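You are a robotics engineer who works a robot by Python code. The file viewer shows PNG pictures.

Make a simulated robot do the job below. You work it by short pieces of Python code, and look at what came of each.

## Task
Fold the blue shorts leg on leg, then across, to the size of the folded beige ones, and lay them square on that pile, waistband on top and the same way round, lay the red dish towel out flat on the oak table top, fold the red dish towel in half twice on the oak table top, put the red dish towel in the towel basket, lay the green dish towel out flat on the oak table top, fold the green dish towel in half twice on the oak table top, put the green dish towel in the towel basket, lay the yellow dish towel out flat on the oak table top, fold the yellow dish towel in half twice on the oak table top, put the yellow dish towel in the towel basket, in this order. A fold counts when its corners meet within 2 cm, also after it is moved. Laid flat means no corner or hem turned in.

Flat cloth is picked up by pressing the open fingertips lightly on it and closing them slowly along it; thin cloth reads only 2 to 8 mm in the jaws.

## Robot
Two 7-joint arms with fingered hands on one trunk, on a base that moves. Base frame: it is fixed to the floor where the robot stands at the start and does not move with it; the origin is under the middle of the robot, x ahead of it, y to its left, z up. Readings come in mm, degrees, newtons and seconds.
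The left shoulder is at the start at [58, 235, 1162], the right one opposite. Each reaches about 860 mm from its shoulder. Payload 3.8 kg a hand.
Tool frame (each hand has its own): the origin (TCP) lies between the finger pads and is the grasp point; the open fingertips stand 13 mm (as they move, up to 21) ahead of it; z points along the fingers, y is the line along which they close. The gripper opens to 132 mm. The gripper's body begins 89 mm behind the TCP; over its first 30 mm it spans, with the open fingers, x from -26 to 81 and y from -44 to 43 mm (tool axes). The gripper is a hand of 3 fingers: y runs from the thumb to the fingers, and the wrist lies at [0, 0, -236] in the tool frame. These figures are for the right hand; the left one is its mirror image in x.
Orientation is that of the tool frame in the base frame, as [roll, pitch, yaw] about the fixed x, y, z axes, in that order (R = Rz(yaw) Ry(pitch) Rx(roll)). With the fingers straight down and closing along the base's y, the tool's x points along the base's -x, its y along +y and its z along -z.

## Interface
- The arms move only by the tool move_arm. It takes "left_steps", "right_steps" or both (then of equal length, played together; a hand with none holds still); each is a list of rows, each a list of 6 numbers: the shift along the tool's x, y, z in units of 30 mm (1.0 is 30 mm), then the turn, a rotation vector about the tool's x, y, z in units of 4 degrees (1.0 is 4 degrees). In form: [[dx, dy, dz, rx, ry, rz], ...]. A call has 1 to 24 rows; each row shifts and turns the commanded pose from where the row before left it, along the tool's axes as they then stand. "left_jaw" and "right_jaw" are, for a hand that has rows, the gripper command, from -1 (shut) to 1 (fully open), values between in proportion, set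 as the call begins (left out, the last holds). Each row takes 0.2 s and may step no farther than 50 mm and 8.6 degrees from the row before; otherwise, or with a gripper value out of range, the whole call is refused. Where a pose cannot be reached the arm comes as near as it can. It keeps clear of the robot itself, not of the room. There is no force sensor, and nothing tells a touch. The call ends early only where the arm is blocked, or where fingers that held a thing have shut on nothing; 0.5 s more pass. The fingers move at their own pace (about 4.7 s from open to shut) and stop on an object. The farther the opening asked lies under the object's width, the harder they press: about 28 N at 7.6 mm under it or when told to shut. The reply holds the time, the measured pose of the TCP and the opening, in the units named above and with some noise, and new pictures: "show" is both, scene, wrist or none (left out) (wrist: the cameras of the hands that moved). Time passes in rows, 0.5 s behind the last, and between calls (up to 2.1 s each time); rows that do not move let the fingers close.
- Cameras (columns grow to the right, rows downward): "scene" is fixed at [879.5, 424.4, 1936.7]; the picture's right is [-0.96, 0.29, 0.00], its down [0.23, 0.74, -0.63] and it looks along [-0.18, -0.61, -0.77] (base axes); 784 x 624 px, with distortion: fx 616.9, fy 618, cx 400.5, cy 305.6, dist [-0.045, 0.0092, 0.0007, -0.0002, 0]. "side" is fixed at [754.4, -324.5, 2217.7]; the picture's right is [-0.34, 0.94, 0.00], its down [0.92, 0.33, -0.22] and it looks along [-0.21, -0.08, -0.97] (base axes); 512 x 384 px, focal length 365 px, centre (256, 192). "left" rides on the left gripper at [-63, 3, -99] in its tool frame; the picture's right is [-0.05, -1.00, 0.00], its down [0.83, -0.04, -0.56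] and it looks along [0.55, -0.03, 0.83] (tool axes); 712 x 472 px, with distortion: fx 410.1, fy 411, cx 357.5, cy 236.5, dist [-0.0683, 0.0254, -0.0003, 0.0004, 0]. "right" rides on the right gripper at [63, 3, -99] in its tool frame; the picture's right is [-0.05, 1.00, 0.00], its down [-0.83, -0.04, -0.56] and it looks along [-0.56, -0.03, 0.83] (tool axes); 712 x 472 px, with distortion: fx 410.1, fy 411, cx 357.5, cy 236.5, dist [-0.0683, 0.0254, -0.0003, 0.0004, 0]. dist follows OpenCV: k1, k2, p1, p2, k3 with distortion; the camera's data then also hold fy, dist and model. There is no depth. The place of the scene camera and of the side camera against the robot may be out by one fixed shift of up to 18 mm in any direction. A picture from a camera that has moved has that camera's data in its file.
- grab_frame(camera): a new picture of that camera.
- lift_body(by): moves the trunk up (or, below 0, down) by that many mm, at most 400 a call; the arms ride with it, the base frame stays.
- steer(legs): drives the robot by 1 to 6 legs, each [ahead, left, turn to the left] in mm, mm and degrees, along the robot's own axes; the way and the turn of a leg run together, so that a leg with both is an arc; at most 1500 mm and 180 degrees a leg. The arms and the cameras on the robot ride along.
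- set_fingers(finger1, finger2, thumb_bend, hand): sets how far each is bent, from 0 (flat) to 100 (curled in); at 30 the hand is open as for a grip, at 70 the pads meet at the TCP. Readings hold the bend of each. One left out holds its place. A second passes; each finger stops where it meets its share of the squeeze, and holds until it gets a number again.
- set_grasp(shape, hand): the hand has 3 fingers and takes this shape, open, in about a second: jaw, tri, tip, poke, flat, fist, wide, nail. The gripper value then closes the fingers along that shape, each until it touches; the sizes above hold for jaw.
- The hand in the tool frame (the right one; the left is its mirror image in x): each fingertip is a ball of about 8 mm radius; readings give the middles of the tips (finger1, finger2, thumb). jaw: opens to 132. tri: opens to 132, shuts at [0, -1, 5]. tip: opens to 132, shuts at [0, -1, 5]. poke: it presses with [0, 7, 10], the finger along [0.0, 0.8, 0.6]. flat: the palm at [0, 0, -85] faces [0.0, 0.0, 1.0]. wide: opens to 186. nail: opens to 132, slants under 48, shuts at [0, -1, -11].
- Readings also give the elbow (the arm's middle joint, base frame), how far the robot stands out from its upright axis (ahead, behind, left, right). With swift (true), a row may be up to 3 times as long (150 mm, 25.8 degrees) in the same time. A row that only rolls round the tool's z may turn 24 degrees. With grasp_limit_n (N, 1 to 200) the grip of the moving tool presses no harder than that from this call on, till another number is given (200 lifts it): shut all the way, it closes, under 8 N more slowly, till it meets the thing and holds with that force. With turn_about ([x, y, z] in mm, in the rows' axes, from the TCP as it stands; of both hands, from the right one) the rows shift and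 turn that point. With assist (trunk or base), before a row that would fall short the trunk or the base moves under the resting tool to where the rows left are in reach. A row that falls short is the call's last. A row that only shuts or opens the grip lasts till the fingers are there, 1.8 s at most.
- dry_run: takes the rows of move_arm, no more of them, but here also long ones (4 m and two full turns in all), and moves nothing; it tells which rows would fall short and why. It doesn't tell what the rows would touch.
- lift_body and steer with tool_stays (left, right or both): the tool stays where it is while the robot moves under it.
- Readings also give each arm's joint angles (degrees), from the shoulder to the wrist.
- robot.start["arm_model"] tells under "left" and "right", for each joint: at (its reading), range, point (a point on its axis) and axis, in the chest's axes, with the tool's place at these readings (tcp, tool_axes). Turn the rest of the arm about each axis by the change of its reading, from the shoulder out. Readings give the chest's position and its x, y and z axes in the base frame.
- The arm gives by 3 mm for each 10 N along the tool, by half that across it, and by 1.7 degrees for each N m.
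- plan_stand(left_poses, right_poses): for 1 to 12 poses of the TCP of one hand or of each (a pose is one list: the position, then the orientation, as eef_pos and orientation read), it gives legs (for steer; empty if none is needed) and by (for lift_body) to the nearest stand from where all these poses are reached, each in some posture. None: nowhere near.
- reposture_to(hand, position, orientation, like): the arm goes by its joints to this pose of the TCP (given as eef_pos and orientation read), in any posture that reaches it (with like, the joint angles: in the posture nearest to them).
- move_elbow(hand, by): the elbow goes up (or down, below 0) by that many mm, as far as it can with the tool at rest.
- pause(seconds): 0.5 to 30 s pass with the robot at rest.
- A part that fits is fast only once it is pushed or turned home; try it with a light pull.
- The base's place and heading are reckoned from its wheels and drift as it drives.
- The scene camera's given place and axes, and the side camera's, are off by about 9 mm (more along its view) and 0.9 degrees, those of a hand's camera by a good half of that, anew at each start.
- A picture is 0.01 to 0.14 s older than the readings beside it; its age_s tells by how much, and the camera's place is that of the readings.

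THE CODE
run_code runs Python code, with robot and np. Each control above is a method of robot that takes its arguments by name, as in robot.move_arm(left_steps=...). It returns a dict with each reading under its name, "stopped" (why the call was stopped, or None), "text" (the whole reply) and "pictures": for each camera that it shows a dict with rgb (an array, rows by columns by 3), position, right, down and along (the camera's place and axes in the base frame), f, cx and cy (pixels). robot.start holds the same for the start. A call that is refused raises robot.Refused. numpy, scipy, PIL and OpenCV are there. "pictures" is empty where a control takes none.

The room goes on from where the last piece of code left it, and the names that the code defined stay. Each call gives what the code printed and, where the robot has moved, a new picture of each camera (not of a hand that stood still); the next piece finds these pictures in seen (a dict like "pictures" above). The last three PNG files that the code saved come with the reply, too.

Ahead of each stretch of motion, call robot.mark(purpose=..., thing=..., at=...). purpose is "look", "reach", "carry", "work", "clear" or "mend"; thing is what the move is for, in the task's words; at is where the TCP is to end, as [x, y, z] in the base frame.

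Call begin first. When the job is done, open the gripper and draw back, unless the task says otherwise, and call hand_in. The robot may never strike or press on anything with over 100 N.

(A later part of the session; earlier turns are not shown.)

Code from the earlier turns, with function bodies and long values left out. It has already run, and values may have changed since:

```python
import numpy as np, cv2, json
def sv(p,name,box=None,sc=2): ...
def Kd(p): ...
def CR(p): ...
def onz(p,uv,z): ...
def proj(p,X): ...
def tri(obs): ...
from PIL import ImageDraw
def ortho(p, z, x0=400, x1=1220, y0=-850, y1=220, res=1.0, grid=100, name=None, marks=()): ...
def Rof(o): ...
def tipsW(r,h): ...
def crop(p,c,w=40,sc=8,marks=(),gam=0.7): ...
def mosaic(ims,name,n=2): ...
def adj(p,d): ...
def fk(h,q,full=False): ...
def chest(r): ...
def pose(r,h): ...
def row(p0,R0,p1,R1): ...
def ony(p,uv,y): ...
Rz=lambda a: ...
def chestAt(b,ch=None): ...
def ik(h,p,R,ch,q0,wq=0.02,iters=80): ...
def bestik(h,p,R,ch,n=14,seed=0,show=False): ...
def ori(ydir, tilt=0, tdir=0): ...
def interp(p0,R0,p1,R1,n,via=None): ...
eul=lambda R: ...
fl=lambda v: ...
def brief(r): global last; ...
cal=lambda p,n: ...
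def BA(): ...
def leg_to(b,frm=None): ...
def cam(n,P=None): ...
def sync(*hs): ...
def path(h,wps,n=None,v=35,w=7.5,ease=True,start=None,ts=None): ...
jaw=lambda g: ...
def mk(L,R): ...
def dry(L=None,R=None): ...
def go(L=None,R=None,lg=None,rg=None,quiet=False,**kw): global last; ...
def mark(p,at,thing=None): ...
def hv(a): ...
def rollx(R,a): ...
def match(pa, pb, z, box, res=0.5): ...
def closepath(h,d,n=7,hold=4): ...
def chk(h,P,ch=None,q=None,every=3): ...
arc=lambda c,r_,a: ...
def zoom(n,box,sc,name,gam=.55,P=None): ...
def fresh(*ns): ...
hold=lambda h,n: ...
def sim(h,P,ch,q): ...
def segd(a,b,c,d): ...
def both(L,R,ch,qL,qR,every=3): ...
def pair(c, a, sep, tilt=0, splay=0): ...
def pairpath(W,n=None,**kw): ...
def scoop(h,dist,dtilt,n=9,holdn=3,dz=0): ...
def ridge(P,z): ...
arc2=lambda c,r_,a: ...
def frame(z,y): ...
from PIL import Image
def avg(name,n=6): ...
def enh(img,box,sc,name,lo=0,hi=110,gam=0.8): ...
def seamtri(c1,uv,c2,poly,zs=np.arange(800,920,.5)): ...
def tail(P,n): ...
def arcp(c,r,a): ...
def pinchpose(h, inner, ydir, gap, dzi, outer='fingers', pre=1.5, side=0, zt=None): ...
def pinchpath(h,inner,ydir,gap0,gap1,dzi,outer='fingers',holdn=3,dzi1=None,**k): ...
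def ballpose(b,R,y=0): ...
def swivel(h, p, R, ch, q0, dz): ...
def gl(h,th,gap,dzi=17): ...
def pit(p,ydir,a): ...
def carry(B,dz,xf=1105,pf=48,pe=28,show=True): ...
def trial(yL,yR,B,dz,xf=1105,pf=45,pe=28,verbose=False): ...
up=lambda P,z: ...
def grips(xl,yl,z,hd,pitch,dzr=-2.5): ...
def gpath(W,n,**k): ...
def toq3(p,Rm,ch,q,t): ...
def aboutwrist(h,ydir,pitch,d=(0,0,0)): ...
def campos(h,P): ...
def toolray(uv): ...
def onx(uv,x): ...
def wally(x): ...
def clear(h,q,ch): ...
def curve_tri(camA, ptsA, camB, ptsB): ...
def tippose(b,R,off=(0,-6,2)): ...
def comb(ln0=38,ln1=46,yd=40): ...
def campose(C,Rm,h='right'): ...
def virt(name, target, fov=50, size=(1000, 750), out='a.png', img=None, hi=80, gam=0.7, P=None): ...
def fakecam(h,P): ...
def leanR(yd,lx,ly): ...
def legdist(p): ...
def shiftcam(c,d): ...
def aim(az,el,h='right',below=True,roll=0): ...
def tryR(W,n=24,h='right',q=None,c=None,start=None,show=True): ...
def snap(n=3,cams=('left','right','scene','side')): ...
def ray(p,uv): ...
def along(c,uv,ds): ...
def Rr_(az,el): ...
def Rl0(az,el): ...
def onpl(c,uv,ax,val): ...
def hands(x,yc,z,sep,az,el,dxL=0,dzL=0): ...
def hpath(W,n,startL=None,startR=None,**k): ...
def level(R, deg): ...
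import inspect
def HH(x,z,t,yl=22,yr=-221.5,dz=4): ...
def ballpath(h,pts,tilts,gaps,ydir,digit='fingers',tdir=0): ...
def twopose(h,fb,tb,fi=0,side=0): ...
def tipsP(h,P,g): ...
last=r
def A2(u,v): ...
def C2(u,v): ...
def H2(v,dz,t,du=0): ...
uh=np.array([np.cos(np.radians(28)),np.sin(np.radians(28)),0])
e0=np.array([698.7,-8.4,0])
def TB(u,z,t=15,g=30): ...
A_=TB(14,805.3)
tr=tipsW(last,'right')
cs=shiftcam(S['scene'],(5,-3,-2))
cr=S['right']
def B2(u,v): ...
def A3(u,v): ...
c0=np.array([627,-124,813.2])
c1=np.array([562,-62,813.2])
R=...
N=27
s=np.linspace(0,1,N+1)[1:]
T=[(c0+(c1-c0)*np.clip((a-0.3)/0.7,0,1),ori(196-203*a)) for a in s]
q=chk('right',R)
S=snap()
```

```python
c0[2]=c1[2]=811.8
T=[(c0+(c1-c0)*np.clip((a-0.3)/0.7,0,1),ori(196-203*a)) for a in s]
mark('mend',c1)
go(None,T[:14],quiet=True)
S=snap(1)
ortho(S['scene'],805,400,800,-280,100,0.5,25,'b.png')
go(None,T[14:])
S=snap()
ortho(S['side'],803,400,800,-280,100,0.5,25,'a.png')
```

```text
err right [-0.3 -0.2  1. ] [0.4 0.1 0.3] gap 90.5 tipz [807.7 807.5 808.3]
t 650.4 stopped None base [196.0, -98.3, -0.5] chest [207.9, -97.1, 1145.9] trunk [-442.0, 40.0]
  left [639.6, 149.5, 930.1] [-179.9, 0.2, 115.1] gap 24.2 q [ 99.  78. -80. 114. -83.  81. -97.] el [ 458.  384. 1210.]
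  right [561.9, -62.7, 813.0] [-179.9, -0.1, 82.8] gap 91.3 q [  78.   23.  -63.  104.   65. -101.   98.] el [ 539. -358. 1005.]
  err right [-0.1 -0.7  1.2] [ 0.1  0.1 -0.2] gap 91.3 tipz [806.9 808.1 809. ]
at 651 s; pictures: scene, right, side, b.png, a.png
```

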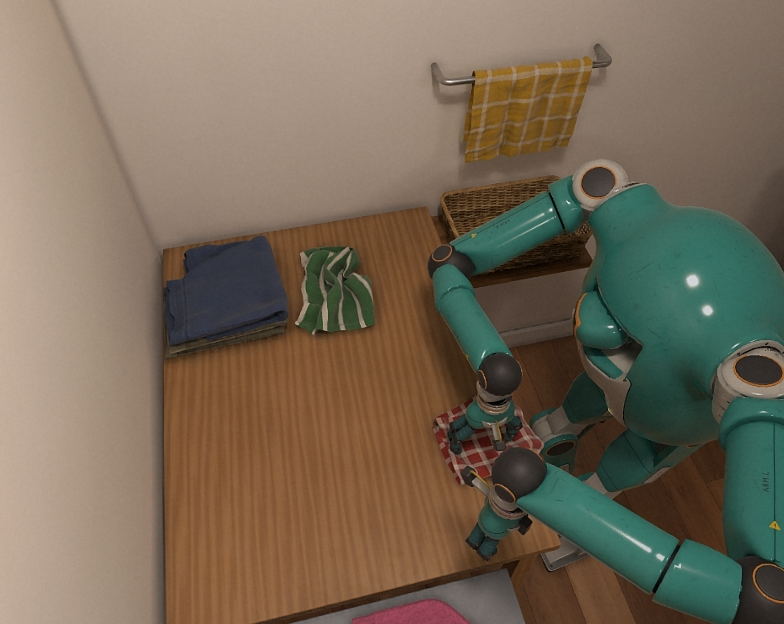

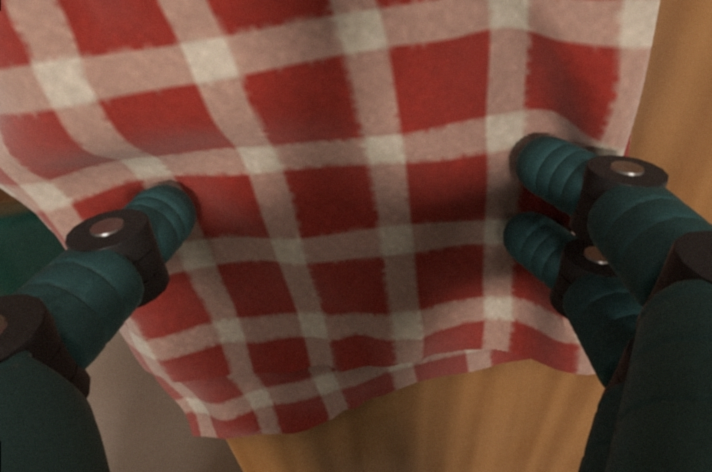

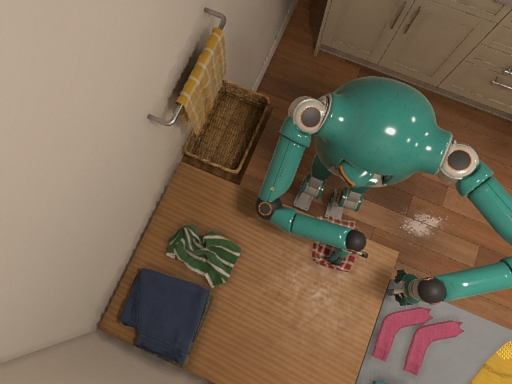

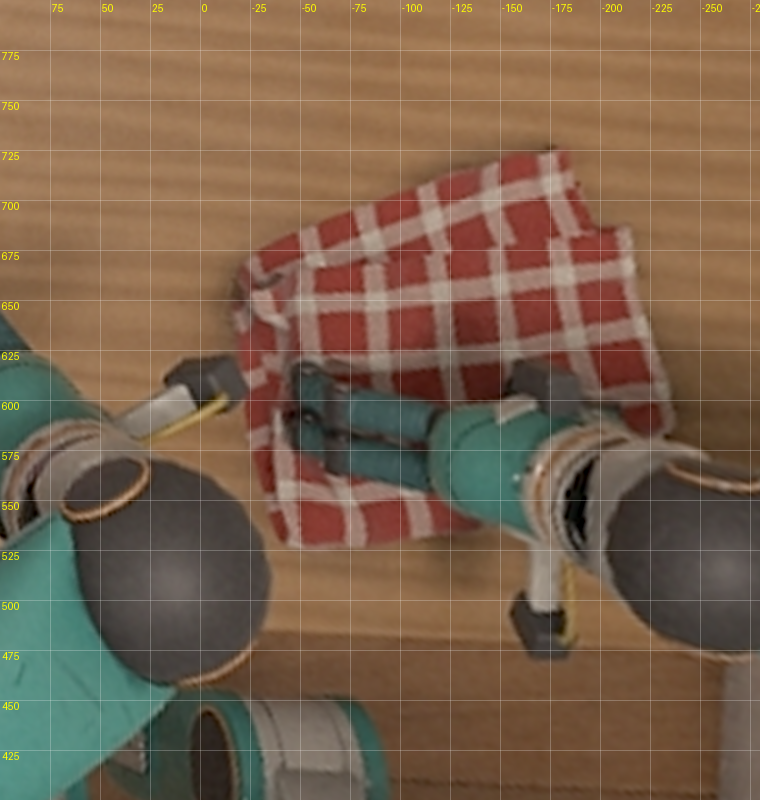

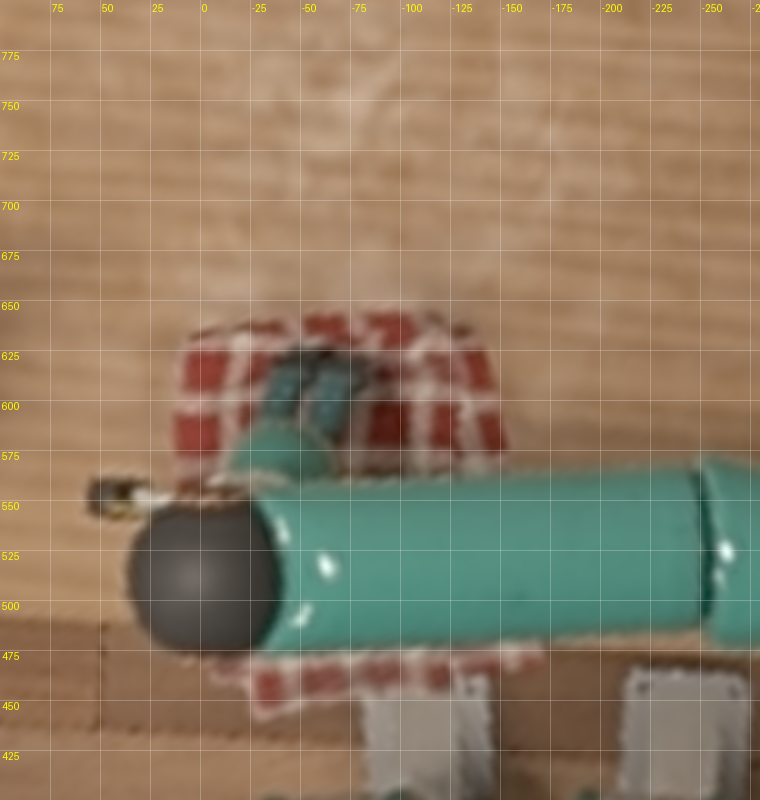

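```python
ch=chest(last); qR=np.array(last['right_joint angles'])
R=path('right',[((562,-64,850),ori(-5)),((590,-200,900),ori(10,15,0)),((610,-300,900),ori(15,25,0))],n=10)
chk('right',R)
mark('mend',R[-1][0]); go(None,R,rg=40,quiet=True)
r=robot.steer(legs=[leg_to((60,-100,0))]); last=r; sync(); brief(r)
S=snap(5)
ortho(S['side'],800,400,700,-230,70,0.4,25,'a.png')
ortho(S['scene'],800,400,700,-230,70,0.4,25,'b.png')
```

```text
right 2 0 [566. -84. 872.] [  83.   27.  -61.  113.   69. -105.   96.] el [ 553. -374. 1043.]
   right 5 0 [ 588. -190.  900.] [  79.   47.  -56.  130.   67. -103.   83.] el [ 527. -482. 1069.]
   right 8 0 [ 607. -284.  900.] [ 69.  66. -51. 139.  58. -94.  68.] el [ 457. -576. 1087.]
   right 9 0 [ 610. -300.  900.] [ 66.  70. -50. 140.  57. -91.  66.] el [ 441. -590. 1093.]
  err right [ 0.2 -0.2  0. ] [0.  0.2 0.1] gap 38.6 tipz [906.  907.7 884.5]
t 655.5 stopped None base [51.9, -100.6, 0.1] chest [69.7, -99.0, 1146.2] trunk [-442.0, 40.0]
  left [499.4, 150.8, 929.5] [-179.9, 0.2, 115.5] gap 24.2 q [ 99.  78. -80. 114. -83.  81. -97.] el [ 316.  384. 1210.]
  right [472.5, -299.7, 899.9] [156.0, 6.2, 104.1] gap 38.6 q [ 74.  74. -60. 140.  58. -85.  69.] el [ 310. -592. 1127.]
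at 655 s; pictures: scene, right, left, side, a.png, b.png
```

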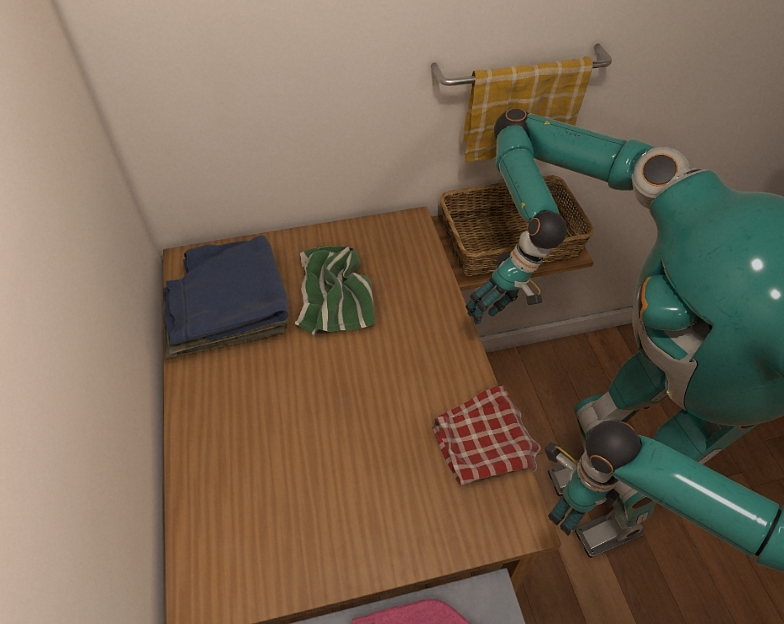

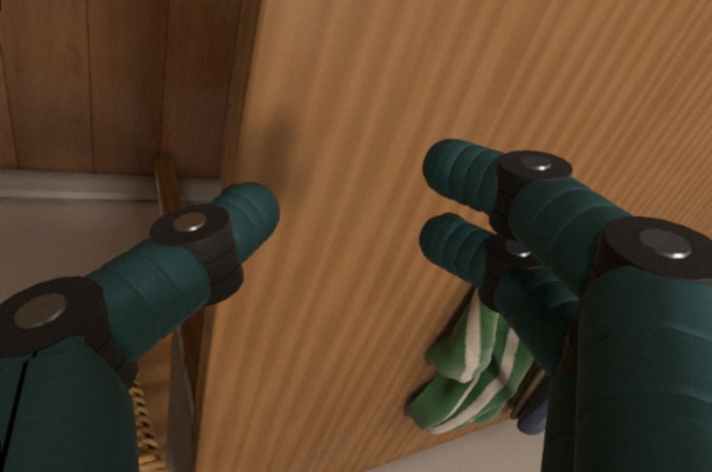

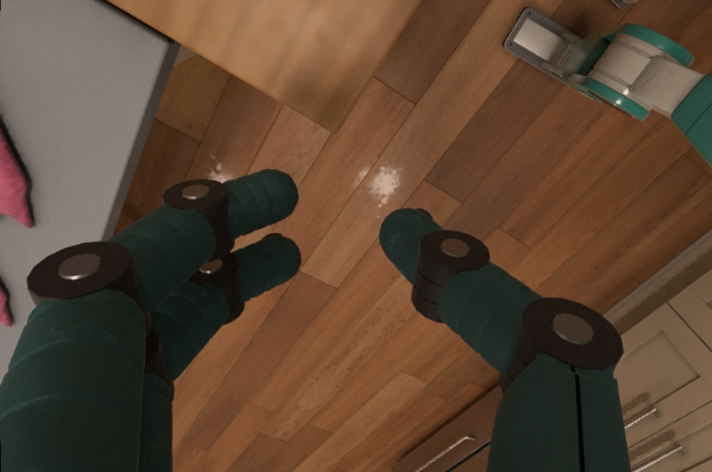

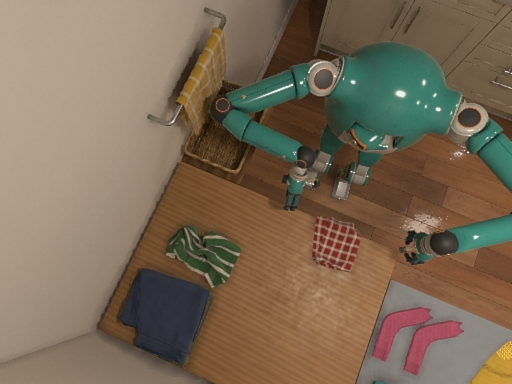

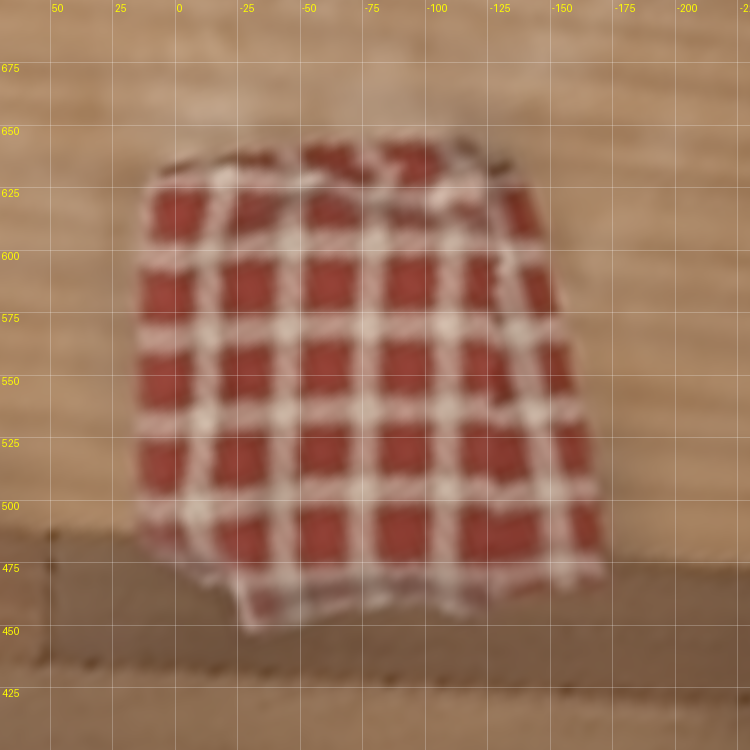

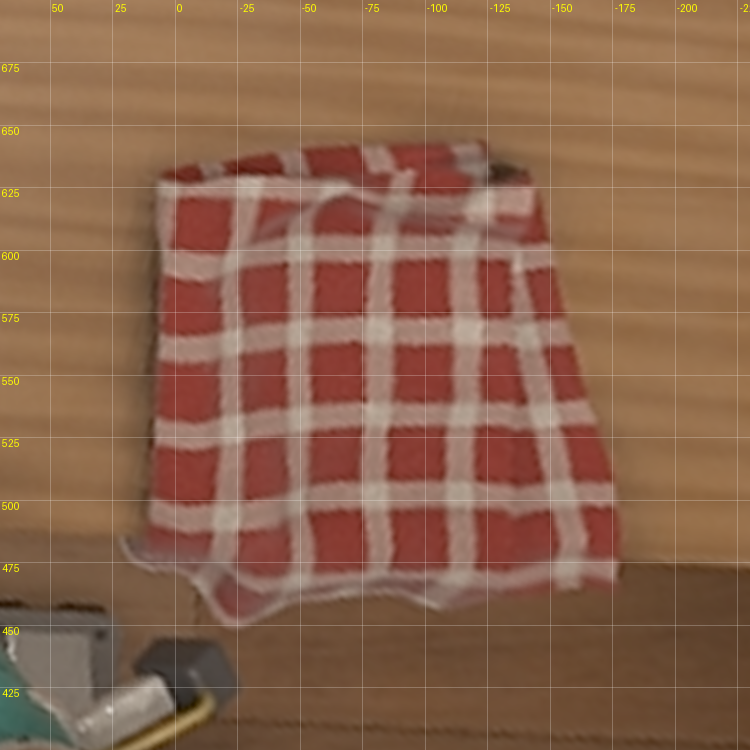

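```python
def ovl(c,pts,box,sc,name,hi=170,r=8):
    enh(c['rgb'],box,sc,name,hi=hi)
    I=Image.open(name);D=ImageDraw.Draw(I)
    for P in pts:
        u,v=proj(c,np.array(P,float)); rr=r*c['f']/np.dot(np.array(P)-c['position'],c['along'])*sc
        x=(u-box[0]+.5)*sc;y=(v-box[1]+.5)*sc; D.ellipse([x-rr,y-rr,x+rr,y+rr],outline=(0,255,255))
    I.save(name)
ovl(S['scene'],tipsW(last,'right'),(455,280,525,335),12,'a.png')
ovl(S['scene'],tipsW(last,'left'),(535,485,605,540),12,'b.png')
for uv in [(258,20),(234,150),(199,440)]: print(np.round(onz(S['right'],uv,798.2),1))
for uv in [(330,133),(200,62),(408,25)]: print('L',np.round(onz(S['left'],uv,802.5),1))
for uv in [(470,300),(500,385),(558,546)]: print('scene',np.round(onz(S['scene'],uv,800.5),1))
```

```text
[ 467.1 -267.8  798.2]
[ 461.5 -326.1  798.2]
[ 447.1 -578.7  798.2]
L [501.9 165.  802.5]
L [579.6 162.7 802.5]
L [492.7  96.1 802.5]
scene [ 451.2 -415.6  800.5]
scene [ 472.2 -177.7  800.5]
scene [499.8 166.3 800.5]
at 655 s; pictures: a.png, b.png
```

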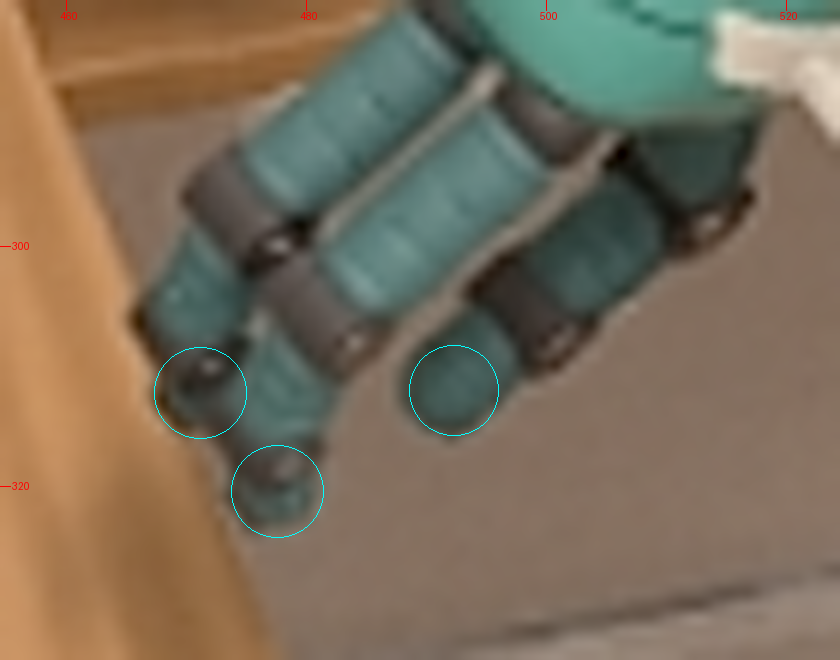

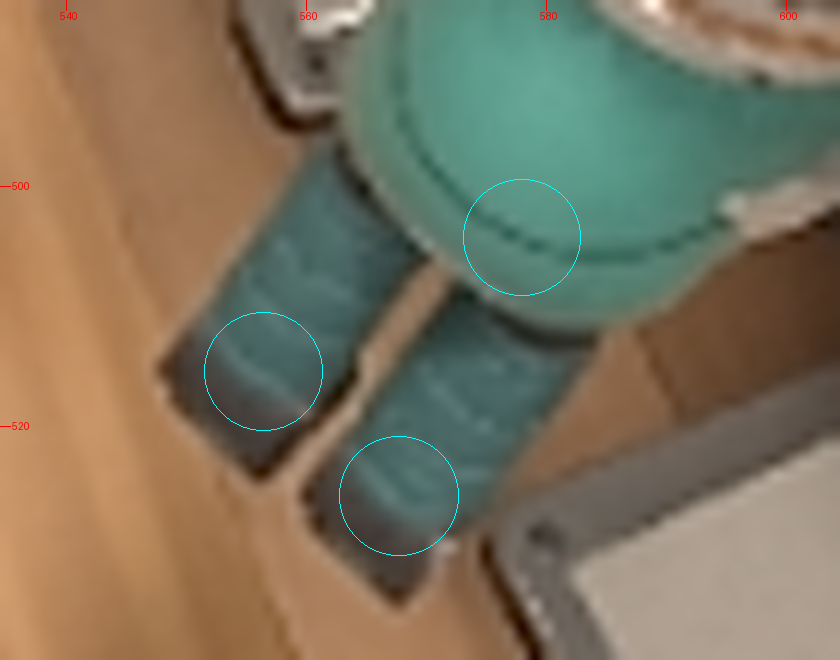

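```python
xe=lambda y: 484.5+0.052*y
ch=chest(last); qL=np.array(last['left_joint angles']); qR=np.array(last['right_joint angles'])
def TB(x,y,z,t=22,g=30): return ballpath('right',[(x,y,z)],[t],[g],0,'thumb',0)[0]
R=path('right',[TB(510,-190,855),TB(520,-150,825),TB(520,-150,806.3)],n=9)
R+=path('right',[TB(495,-150,806.3)],n=4,ease=False,start=R[-1])
R+=path('right',[TB(495,-153,830),TB(500,-270,870,30)],n=7,start=R[-1])
L=path('left',[((475,70,880),Rl0(-12,-50))],n=20)
a,b=both(L,R,ch,qL,qR,4)
s=sim('right',R,ch,qR);print(np.array([clear('right',a[1],ch) for a in s]).min(0))
print(dry(L,R))
```

```text
0 L 0 [499. 149. 928.] [ 99.  79. -80. 116. -84.  80. -97.] R 0 [ 480. -289.  899.] [ 75.  71. -60. 139.  58. -87.  71.] elR [ 322. -582. 1122.] d 453
4 L 0 [494. 132. 918.] [ 98.  79. -80. 125. -95.  75. -94.] R 0 [ 525. -204.  874.] [ 80.  51. -64. 122.  55. -92.  83.] elR [ 385. -498. 1079.] d 336
8 L 0 [488. 115. 907.] [  96.   79.  -82.  133. -108.   72.  -91.] R 0 [ 540. -150.  819.] [ 79.  40. -69. 111.  48. -89.  85.] elR [ 399. -444. 1043.] d 266
12 L 0 [483.  98. 897.] [  93.   78.  -83.  140. -124.   71.  -87.] R 0 [ 515. -150.  819.] [ 78.  40. -69. 116.  47. -92.  89.] elR [ 396. -448. 1039.] d 254
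15 L 1 [479.  85. 889.] [  88.   76.  -84.  144. -136.   72.  -86.] R 0 [ 515. -169.  863.] [ 80.  45. -66. 122.  50. -95.  90.] elR [ 396. -467. 1063.] d 273
16 L 7 [478.  81. 887.] [  79.   75.  -75.  144. -140.   76.  -91.] R 0 [ 515. -190.  873.] [ 80.  49. -65. 125.  50. -94.  89.] elR [ 389. -487. 1071.] d 293
17 L 7 [477.  76. 884.] [  50.   62.  -42.  144. -145.   90. -110.] R 0 [ 516. -217.  881.] [ 78.  54. -64. 129.  50. -93.  88.] elR [ 375. -514. 1079.] d 321
18 L 7 [476.  72. 881.] [  32.   40.  -22.  144. -156.  101. -136.] R 0 [ 517. -251.  885.] [ 76.  61. -63. 132.  49. -90.  86.] elR [ 353. -546. 1089.] d 354
19 L 7 [475.  70. 880.] [  28.   29.  -16.  144. -162.  104. -149.] R 0 [ 518. -270.  885.] [ 74.  65. -62. 133.  48. -87.  85.] elR [ 339. -563. 1096.] d 373
[ 90 139 442]
left hand would fall short: row 20 (row 20: joint 4, 5 at its end (1 is at the shoulder); short by 3.0 mm and 2.0 degrees; another posture of the arm reaches the last pose; with assist the robot looks for a place from which the rows are in reach)
False
at 655 s; pictures: scene, side
```

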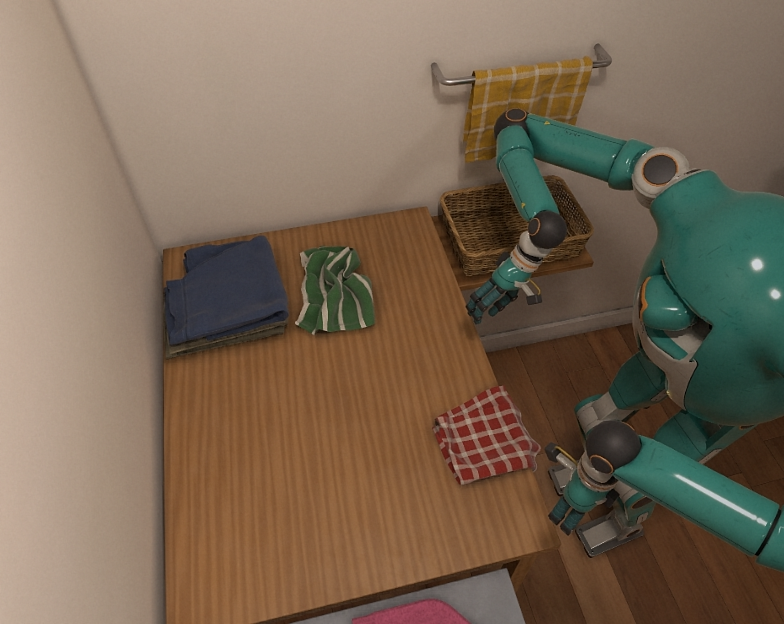

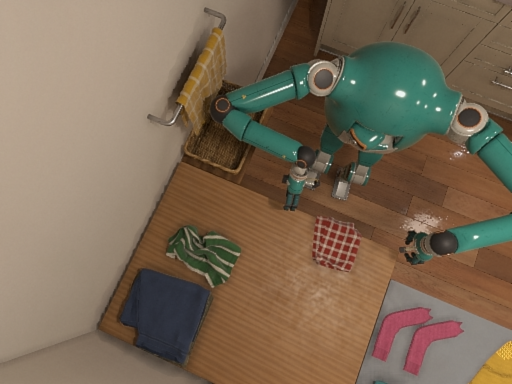

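```python
L=path('left',[((490,55,885),Rl0(-12,-64))],n=20)
a,b=both(L,R,ch,qL,qR,10)
if dry(L,R):
    mark('mend',(515,-150,819)); go(L,R,lg=34,rg=30)
S=snap(5)
ortho(S['side'],798,400,700,-230,70,0.4,25,'a.png')
ortho(S['scene'],798,400,700,-230,70,0.4,25,'b.png')
```

```text
0 L 0 [499. 148. 928.] [ 99.  78. -80. 115. -84.  80. -97.] R 0 [ 480. -289.  899.] [ 75.  71. -60. 139.  58. -87.  71.] elR [ 322. -582. 1122.] d 453
10 L 0 [494.  98. 905.] [  97.   75.  -81.  128. -104.   73.  -97.] R 0 [ 527. -150.  819.] [ 78.  40. -69. 113.  48. -90.  87.] elR [ 398. -446. 1041.] d 251
19 L 0 [490.  55. 885.] [  94.   70.  -85.  136. -124.   71.  -97.] R 0 [ 518. -270.  885.] [ 74.  65. -62. 133.  48. -87.  85.] elR [ 339. -563. 1096.] d 344
every row is in reach
t 660.2 stopped None base [51.7, -100.6, 0.1] chest [68.4, -98.7, 1147.2] trunk [-442.0, 40.0]
  left [489.0, 54.5, 885.3] [154.0, 0.0, 77.9] gap 33.9 q [  93.   70.  -84.  136. -124.   71.  -97.] el [ 345.  362. 1174.]
  right [516.7, -270.0, 885.0] [150.1, -0.2, 90.2] gap 30.0 q [ 74.  65. -62. 133.  48. -86.  84.] el [ 336. -563. 1096.]
  err left [-1.  -0.5  0.3] [ 0.   0.  -0.1] gap 33.9 tipz [892.  891.9 870.2]
  err right [-1.   0.  -0.4] [0.2 0.1 0.2] gap 30.0 tipz [892.4 892.5 869.4]
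at 660 s; pictures: scene, right, left, side, a.png, b.png
```

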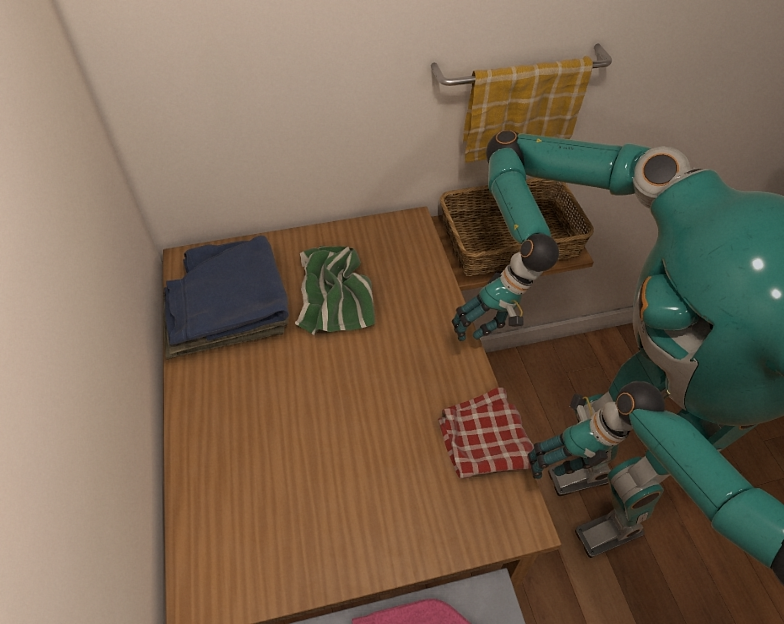

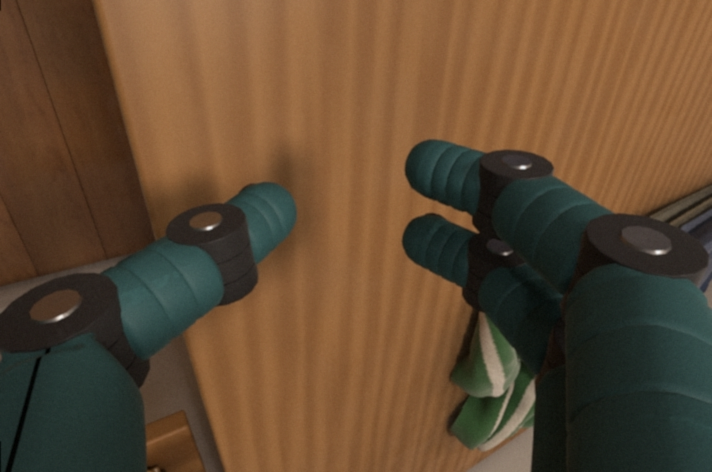

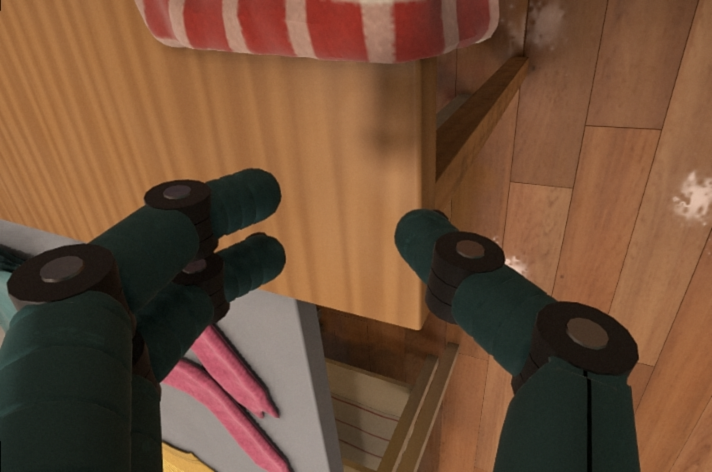

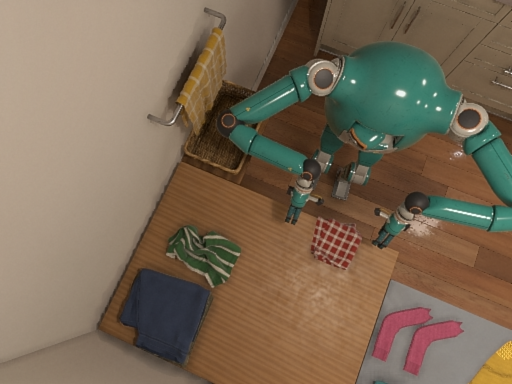

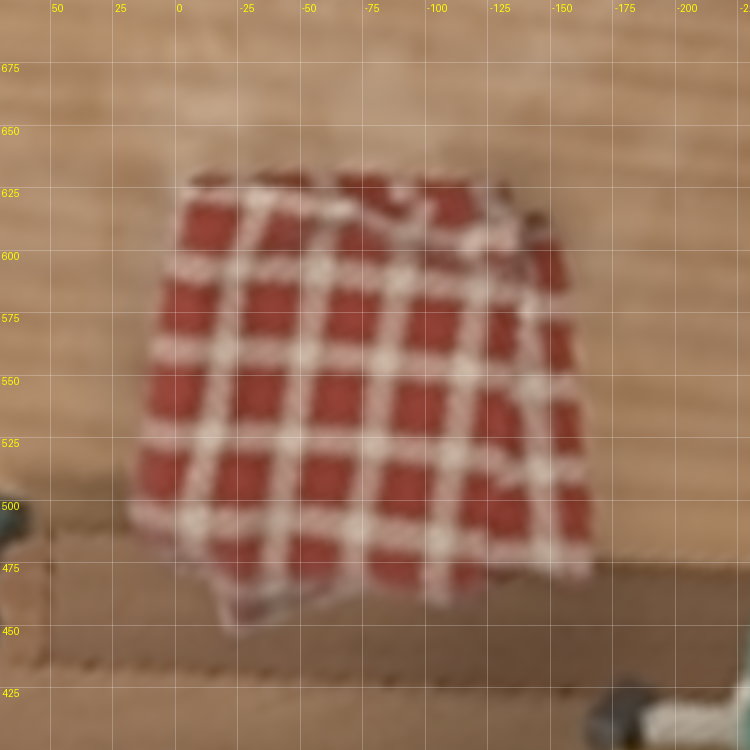

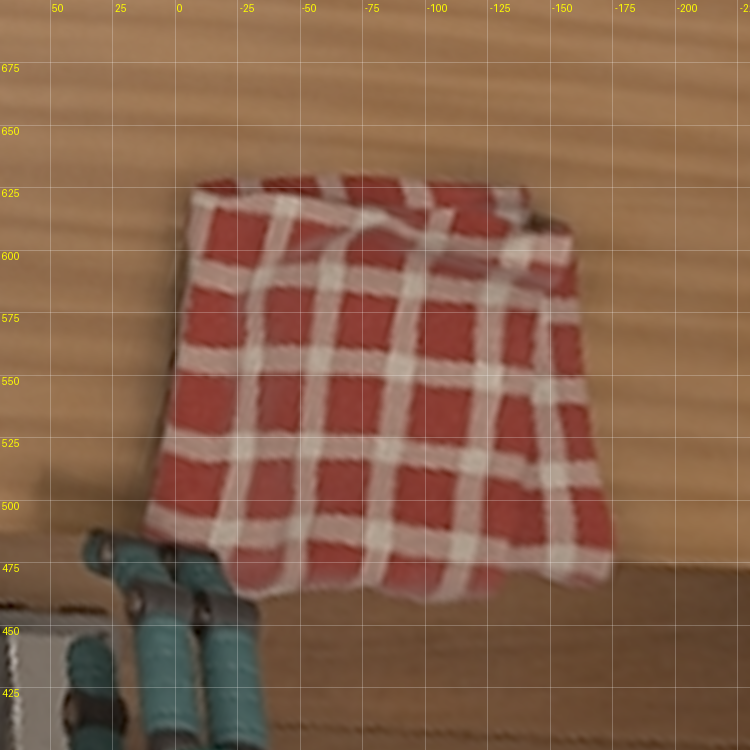

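```python
ch=chest(last); qL=np.array(last['left_joint angles']); qR=np.array(last['right_joint angles'])
for az,el in [(-10,-45),(-25,-45),(-10,-35),(-25,-35),(-10,-55)]:
    P=path('left',[((440,-40,860),Rl0((az-12)/2,(el-64)/2)),((448,-158,812),Rl0(az,el))],n=12)
    s=sim('left',P,ch,qL); print(az,el,round(max(a[0] for a in s),1),np.round(s[-1][1]),np.round(s[-1][2]),np.round(s[-1][3]), dry(P))
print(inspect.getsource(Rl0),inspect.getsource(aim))
```

```text
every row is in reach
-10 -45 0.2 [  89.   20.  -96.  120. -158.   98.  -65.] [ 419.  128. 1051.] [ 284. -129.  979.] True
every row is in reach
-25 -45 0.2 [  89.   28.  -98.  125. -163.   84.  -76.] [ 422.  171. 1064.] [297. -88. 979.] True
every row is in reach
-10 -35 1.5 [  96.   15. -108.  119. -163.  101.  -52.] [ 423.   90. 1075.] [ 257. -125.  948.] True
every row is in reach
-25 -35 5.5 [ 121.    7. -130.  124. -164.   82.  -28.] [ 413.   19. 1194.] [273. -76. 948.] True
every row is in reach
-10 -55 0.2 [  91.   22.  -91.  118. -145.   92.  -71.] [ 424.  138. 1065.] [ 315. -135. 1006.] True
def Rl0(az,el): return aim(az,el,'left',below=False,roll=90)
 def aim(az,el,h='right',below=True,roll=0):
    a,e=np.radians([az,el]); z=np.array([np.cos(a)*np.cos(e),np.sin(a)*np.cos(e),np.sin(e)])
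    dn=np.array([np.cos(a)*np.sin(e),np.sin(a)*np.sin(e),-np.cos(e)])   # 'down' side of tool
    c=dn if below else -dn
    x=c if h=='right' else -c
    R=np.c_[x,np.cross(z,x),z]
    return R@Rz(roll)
at 660 s; pictures: scene, side
```

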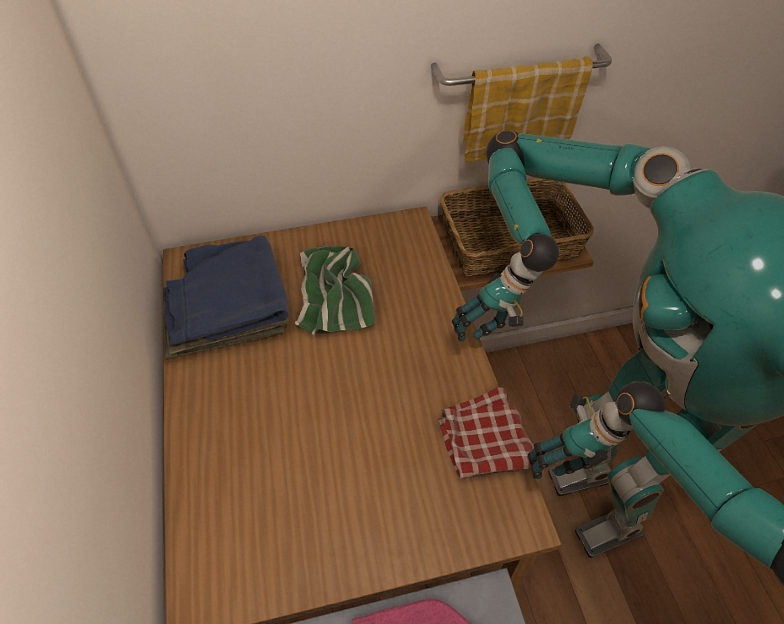

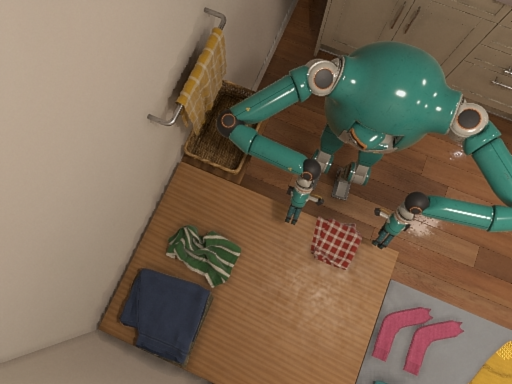

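```python
RG=Rl0(-5,-50)
P=path('left',[((450,-40,868),Rl0(-9,-58)),((443,-158,814),RG)],n=10)
mark('mend',P[-1][0]); go(P,None,lg=50)
S=snap(5)
print(np.round(tipsW(last,'left'),1))
enh(S['left']['rgb'],(150,60,600,400),2.3,'a.png',hi=150)
```

```text
t 662.6 stopped None base [51.7, -100.6, 0.1] chest [68.5, -98.7, 1146.7] trunk [-442.0, 40.0]
  left [442.4, -158.3, 814.2] [140.1, 0.2, 85.0] gap 49.5 q [  97.   18.  -97.  118. -145.   95.  -57.] el [ 428.  105. 1087.]
  right [516.6, -270.0, 885.1] [150.1, -0.1, 90.1] gap 30.0 q [ 74.  65. -62. 133.  48. -87.  84.] el [ 337. -563. 1096.]
  err left [-0.6 -0.3  0.2] [-0.2  0.1 -0. ] gap 49.5 tipz [831.5 831.5 788.9]
[[ 470.2 -173.1  831.5]
 [ 471.5 -148.6  831.5]
 [ 419.3 -156.6  788.9]]
at 663 s; pictures: scene, left, side, a.png
```

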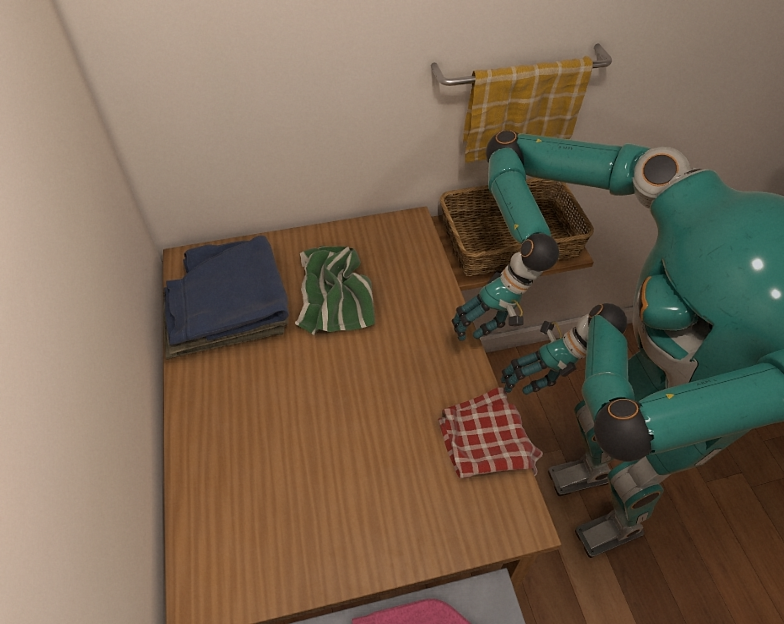

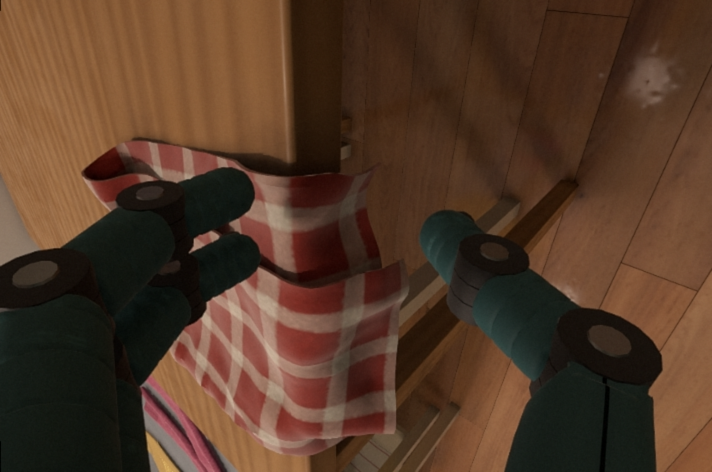

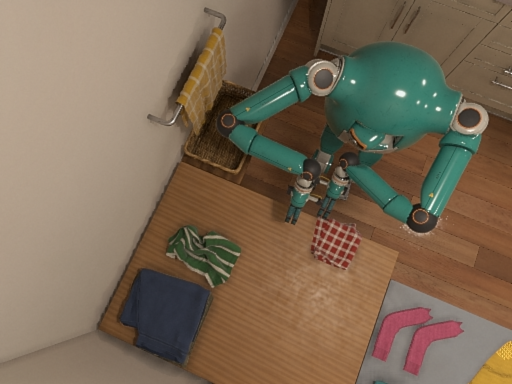

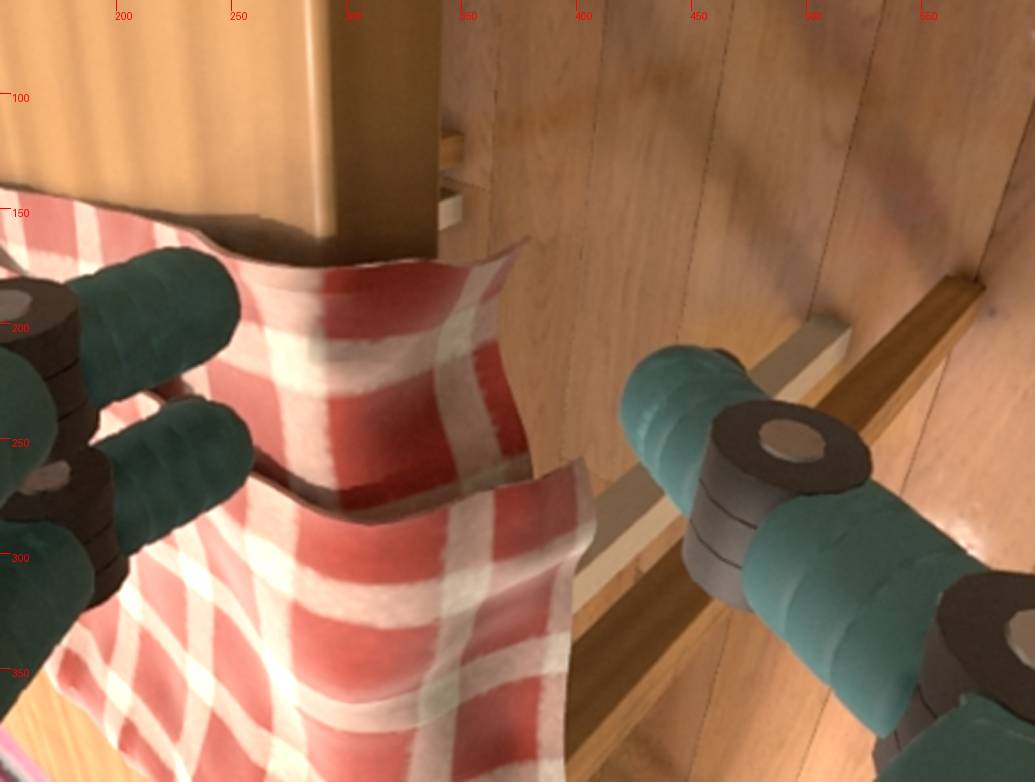

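```python
c=S['left']
for uv in [(377,164),(352,173),(290,173),(250,168),(225,159)]:
    print(uv,[np.round(onpl(c,uv,1,y),1) for y in (-170,-165)],np.round(onpl(c,uv,0,468),1))
print('hem',[np.round(onpl(c,uv,0,468),1) for uv in [(366,200),(372,235),(380,262)]])
print('edge top',[np.round(onz(c,uv,802.5),1) for uv in [(287,100),(289,160)]])
print('slab bottom',[np.round(onpl(c,uv,0,476),1) for uv in [(340,100),(339,170)]])
ortho(S['scene'],798,440,540,-200,-100,0.15,10,'a.png')
ortho(S['side'],798,440,540,-200,-100,0.15,10,'b.png')
```

```text
(377, 164) [array([ 453.8, -170. ,  779.9]), array([ 462. , -165. ,  769.1])] [ 468.  -161.3  761.1]
(352, 173) [array([ 455.2, -170. ,  791.9]), array([ 463.5, -165. ,  782.2])] [ 468.  -162.3  777. ]
(290, 173) [array([ 471.7, -170. ,  804.7]), array([ 481.6, -165. ,  796.4])] [ 468.  -171.9  807.9]
(250, 168) [array([ 486.4, -170. ,  810.2]), array([ 497.8, -165. ,  802.3])] [ 468.  -178.1  822.9]
(225, 159) [array([ 501.6, -170. ,  810.1]), array([ 514.5, -165. ,  802.2])] [ 468.  -183.1  830.6]
hem [array([ 468. , -147.7,  768.4]), array([ 468. , -128.9,  764. ]), array([ 468. , -111. ,  757.6])]
edge top [array([ 472.5, -193.5,  802.5]), array([ 474.2, -173.4,  802.5])]
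slab bottom [array([ 476. , -188.2,  773.9]), array([ 476. , -161.2,  775.7])]
at 663 s; pictures: a.png, b.png
```

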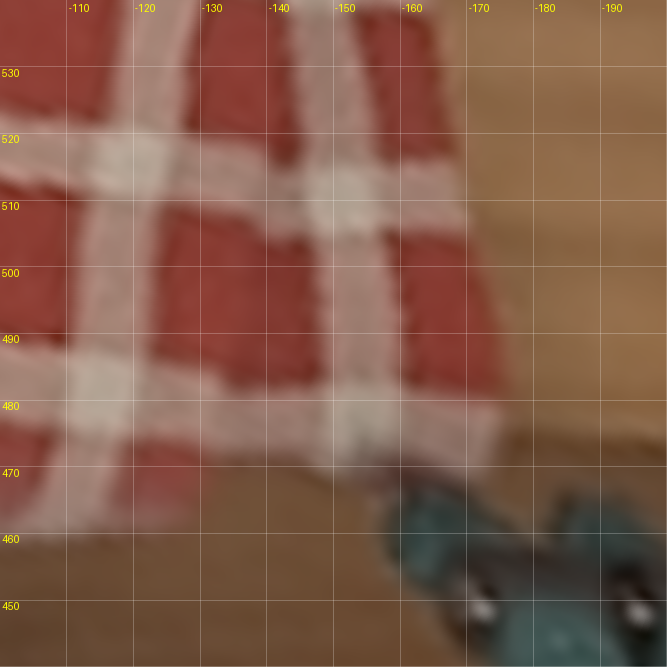

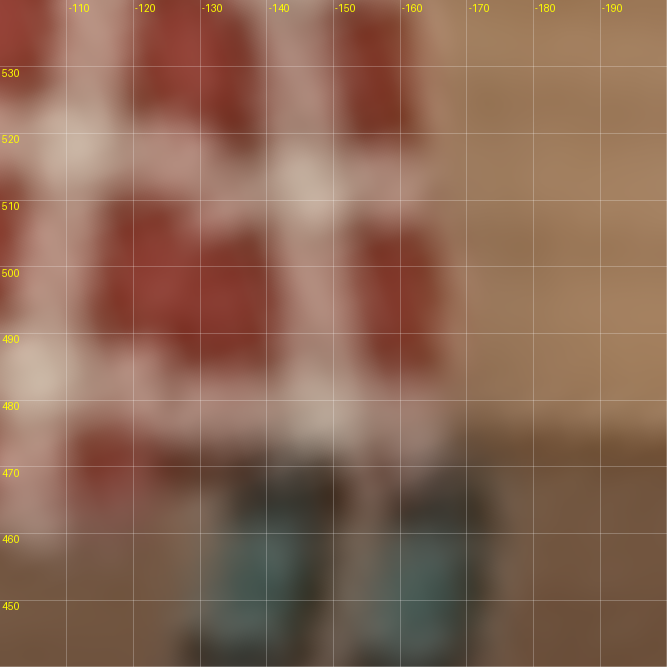

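```python
def bp(h,pts,R,gaps,digit='thumb'):
    sg=1 if digit=='fingers' else -1
    Rs=R if isinstance(R,list) else [R]*len(pts)
    return [(np.array(b,float)-Ri@np.array([0,sg*(g/2+8.3),4.6]),Ri) for b,g,Ri in zip(pts,gaps,Rs)]
def gapseq(g0,g1,n,rate=5.6,lag=0.0):
    k=np.maximum(np.arange(1,n+1)-lag,0); return np.clip(g0+np.sign(g1-g0)*rate*k,min(g0,g1),max(g0,g1))
ch=chest(last)
xs=[420,421,423,426,430,436,444,453,462,470,473,473]; zs=[785,780,775,770,765,760,756,754,753.5,753.5,756,760]
gg=gapseq(50,90,12)
P=bp('left',[(x,-155,z) for x,z in zip(xs,zs)],RG,gg)
print([round(tipsP('left',p,g)[0,2]) for p,g in zip(P,gg)])
if dry(P):
    mark('mend',P[-1][0]); go(P,None,lg=90)
S=snap(4)
print(np.round(tipsW(last,'left'),1))
enh(S['left']['rgb'],(300,60,712,400),2.3,'a.png',hi=150)
```

```text
[831, 830, 828, 827, 825, 824, 824, 822, 822, 822, 824, 828]
every row is in reach
t 665.4 stopped None base [51.7, -100.6, 0.1] chest [68.6, -98.8, 1146.6] trunk [-442.0, 40.0]
  left [510.1, -158.7, 798.5] [140.1, 0.2, 84.9] gap 87.0 q [  97.   22.  -98.  108. -146.   84.  -65.] el [ 431.  122. 1094.]
  right [516.7, -270.0, 885.1] [150.1, -0.2, 90.1] gap 30.0 q [ 74.  65. -62. 133.  48. -87.  84.] el [ 337. -563. 1096.]
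  err left [-0.6 -0.4  0.7] [-0.2  0.1 -0.1] gap 87.0 tipz [828.  827.6 760.6]
[[ 552.3 -174.7  828. ]
 [ 554.7 -149.7  827.6]
 [ 470.8 -155.6  760.6]]
at 665 s; pictures: scene, left, side, a.png
```

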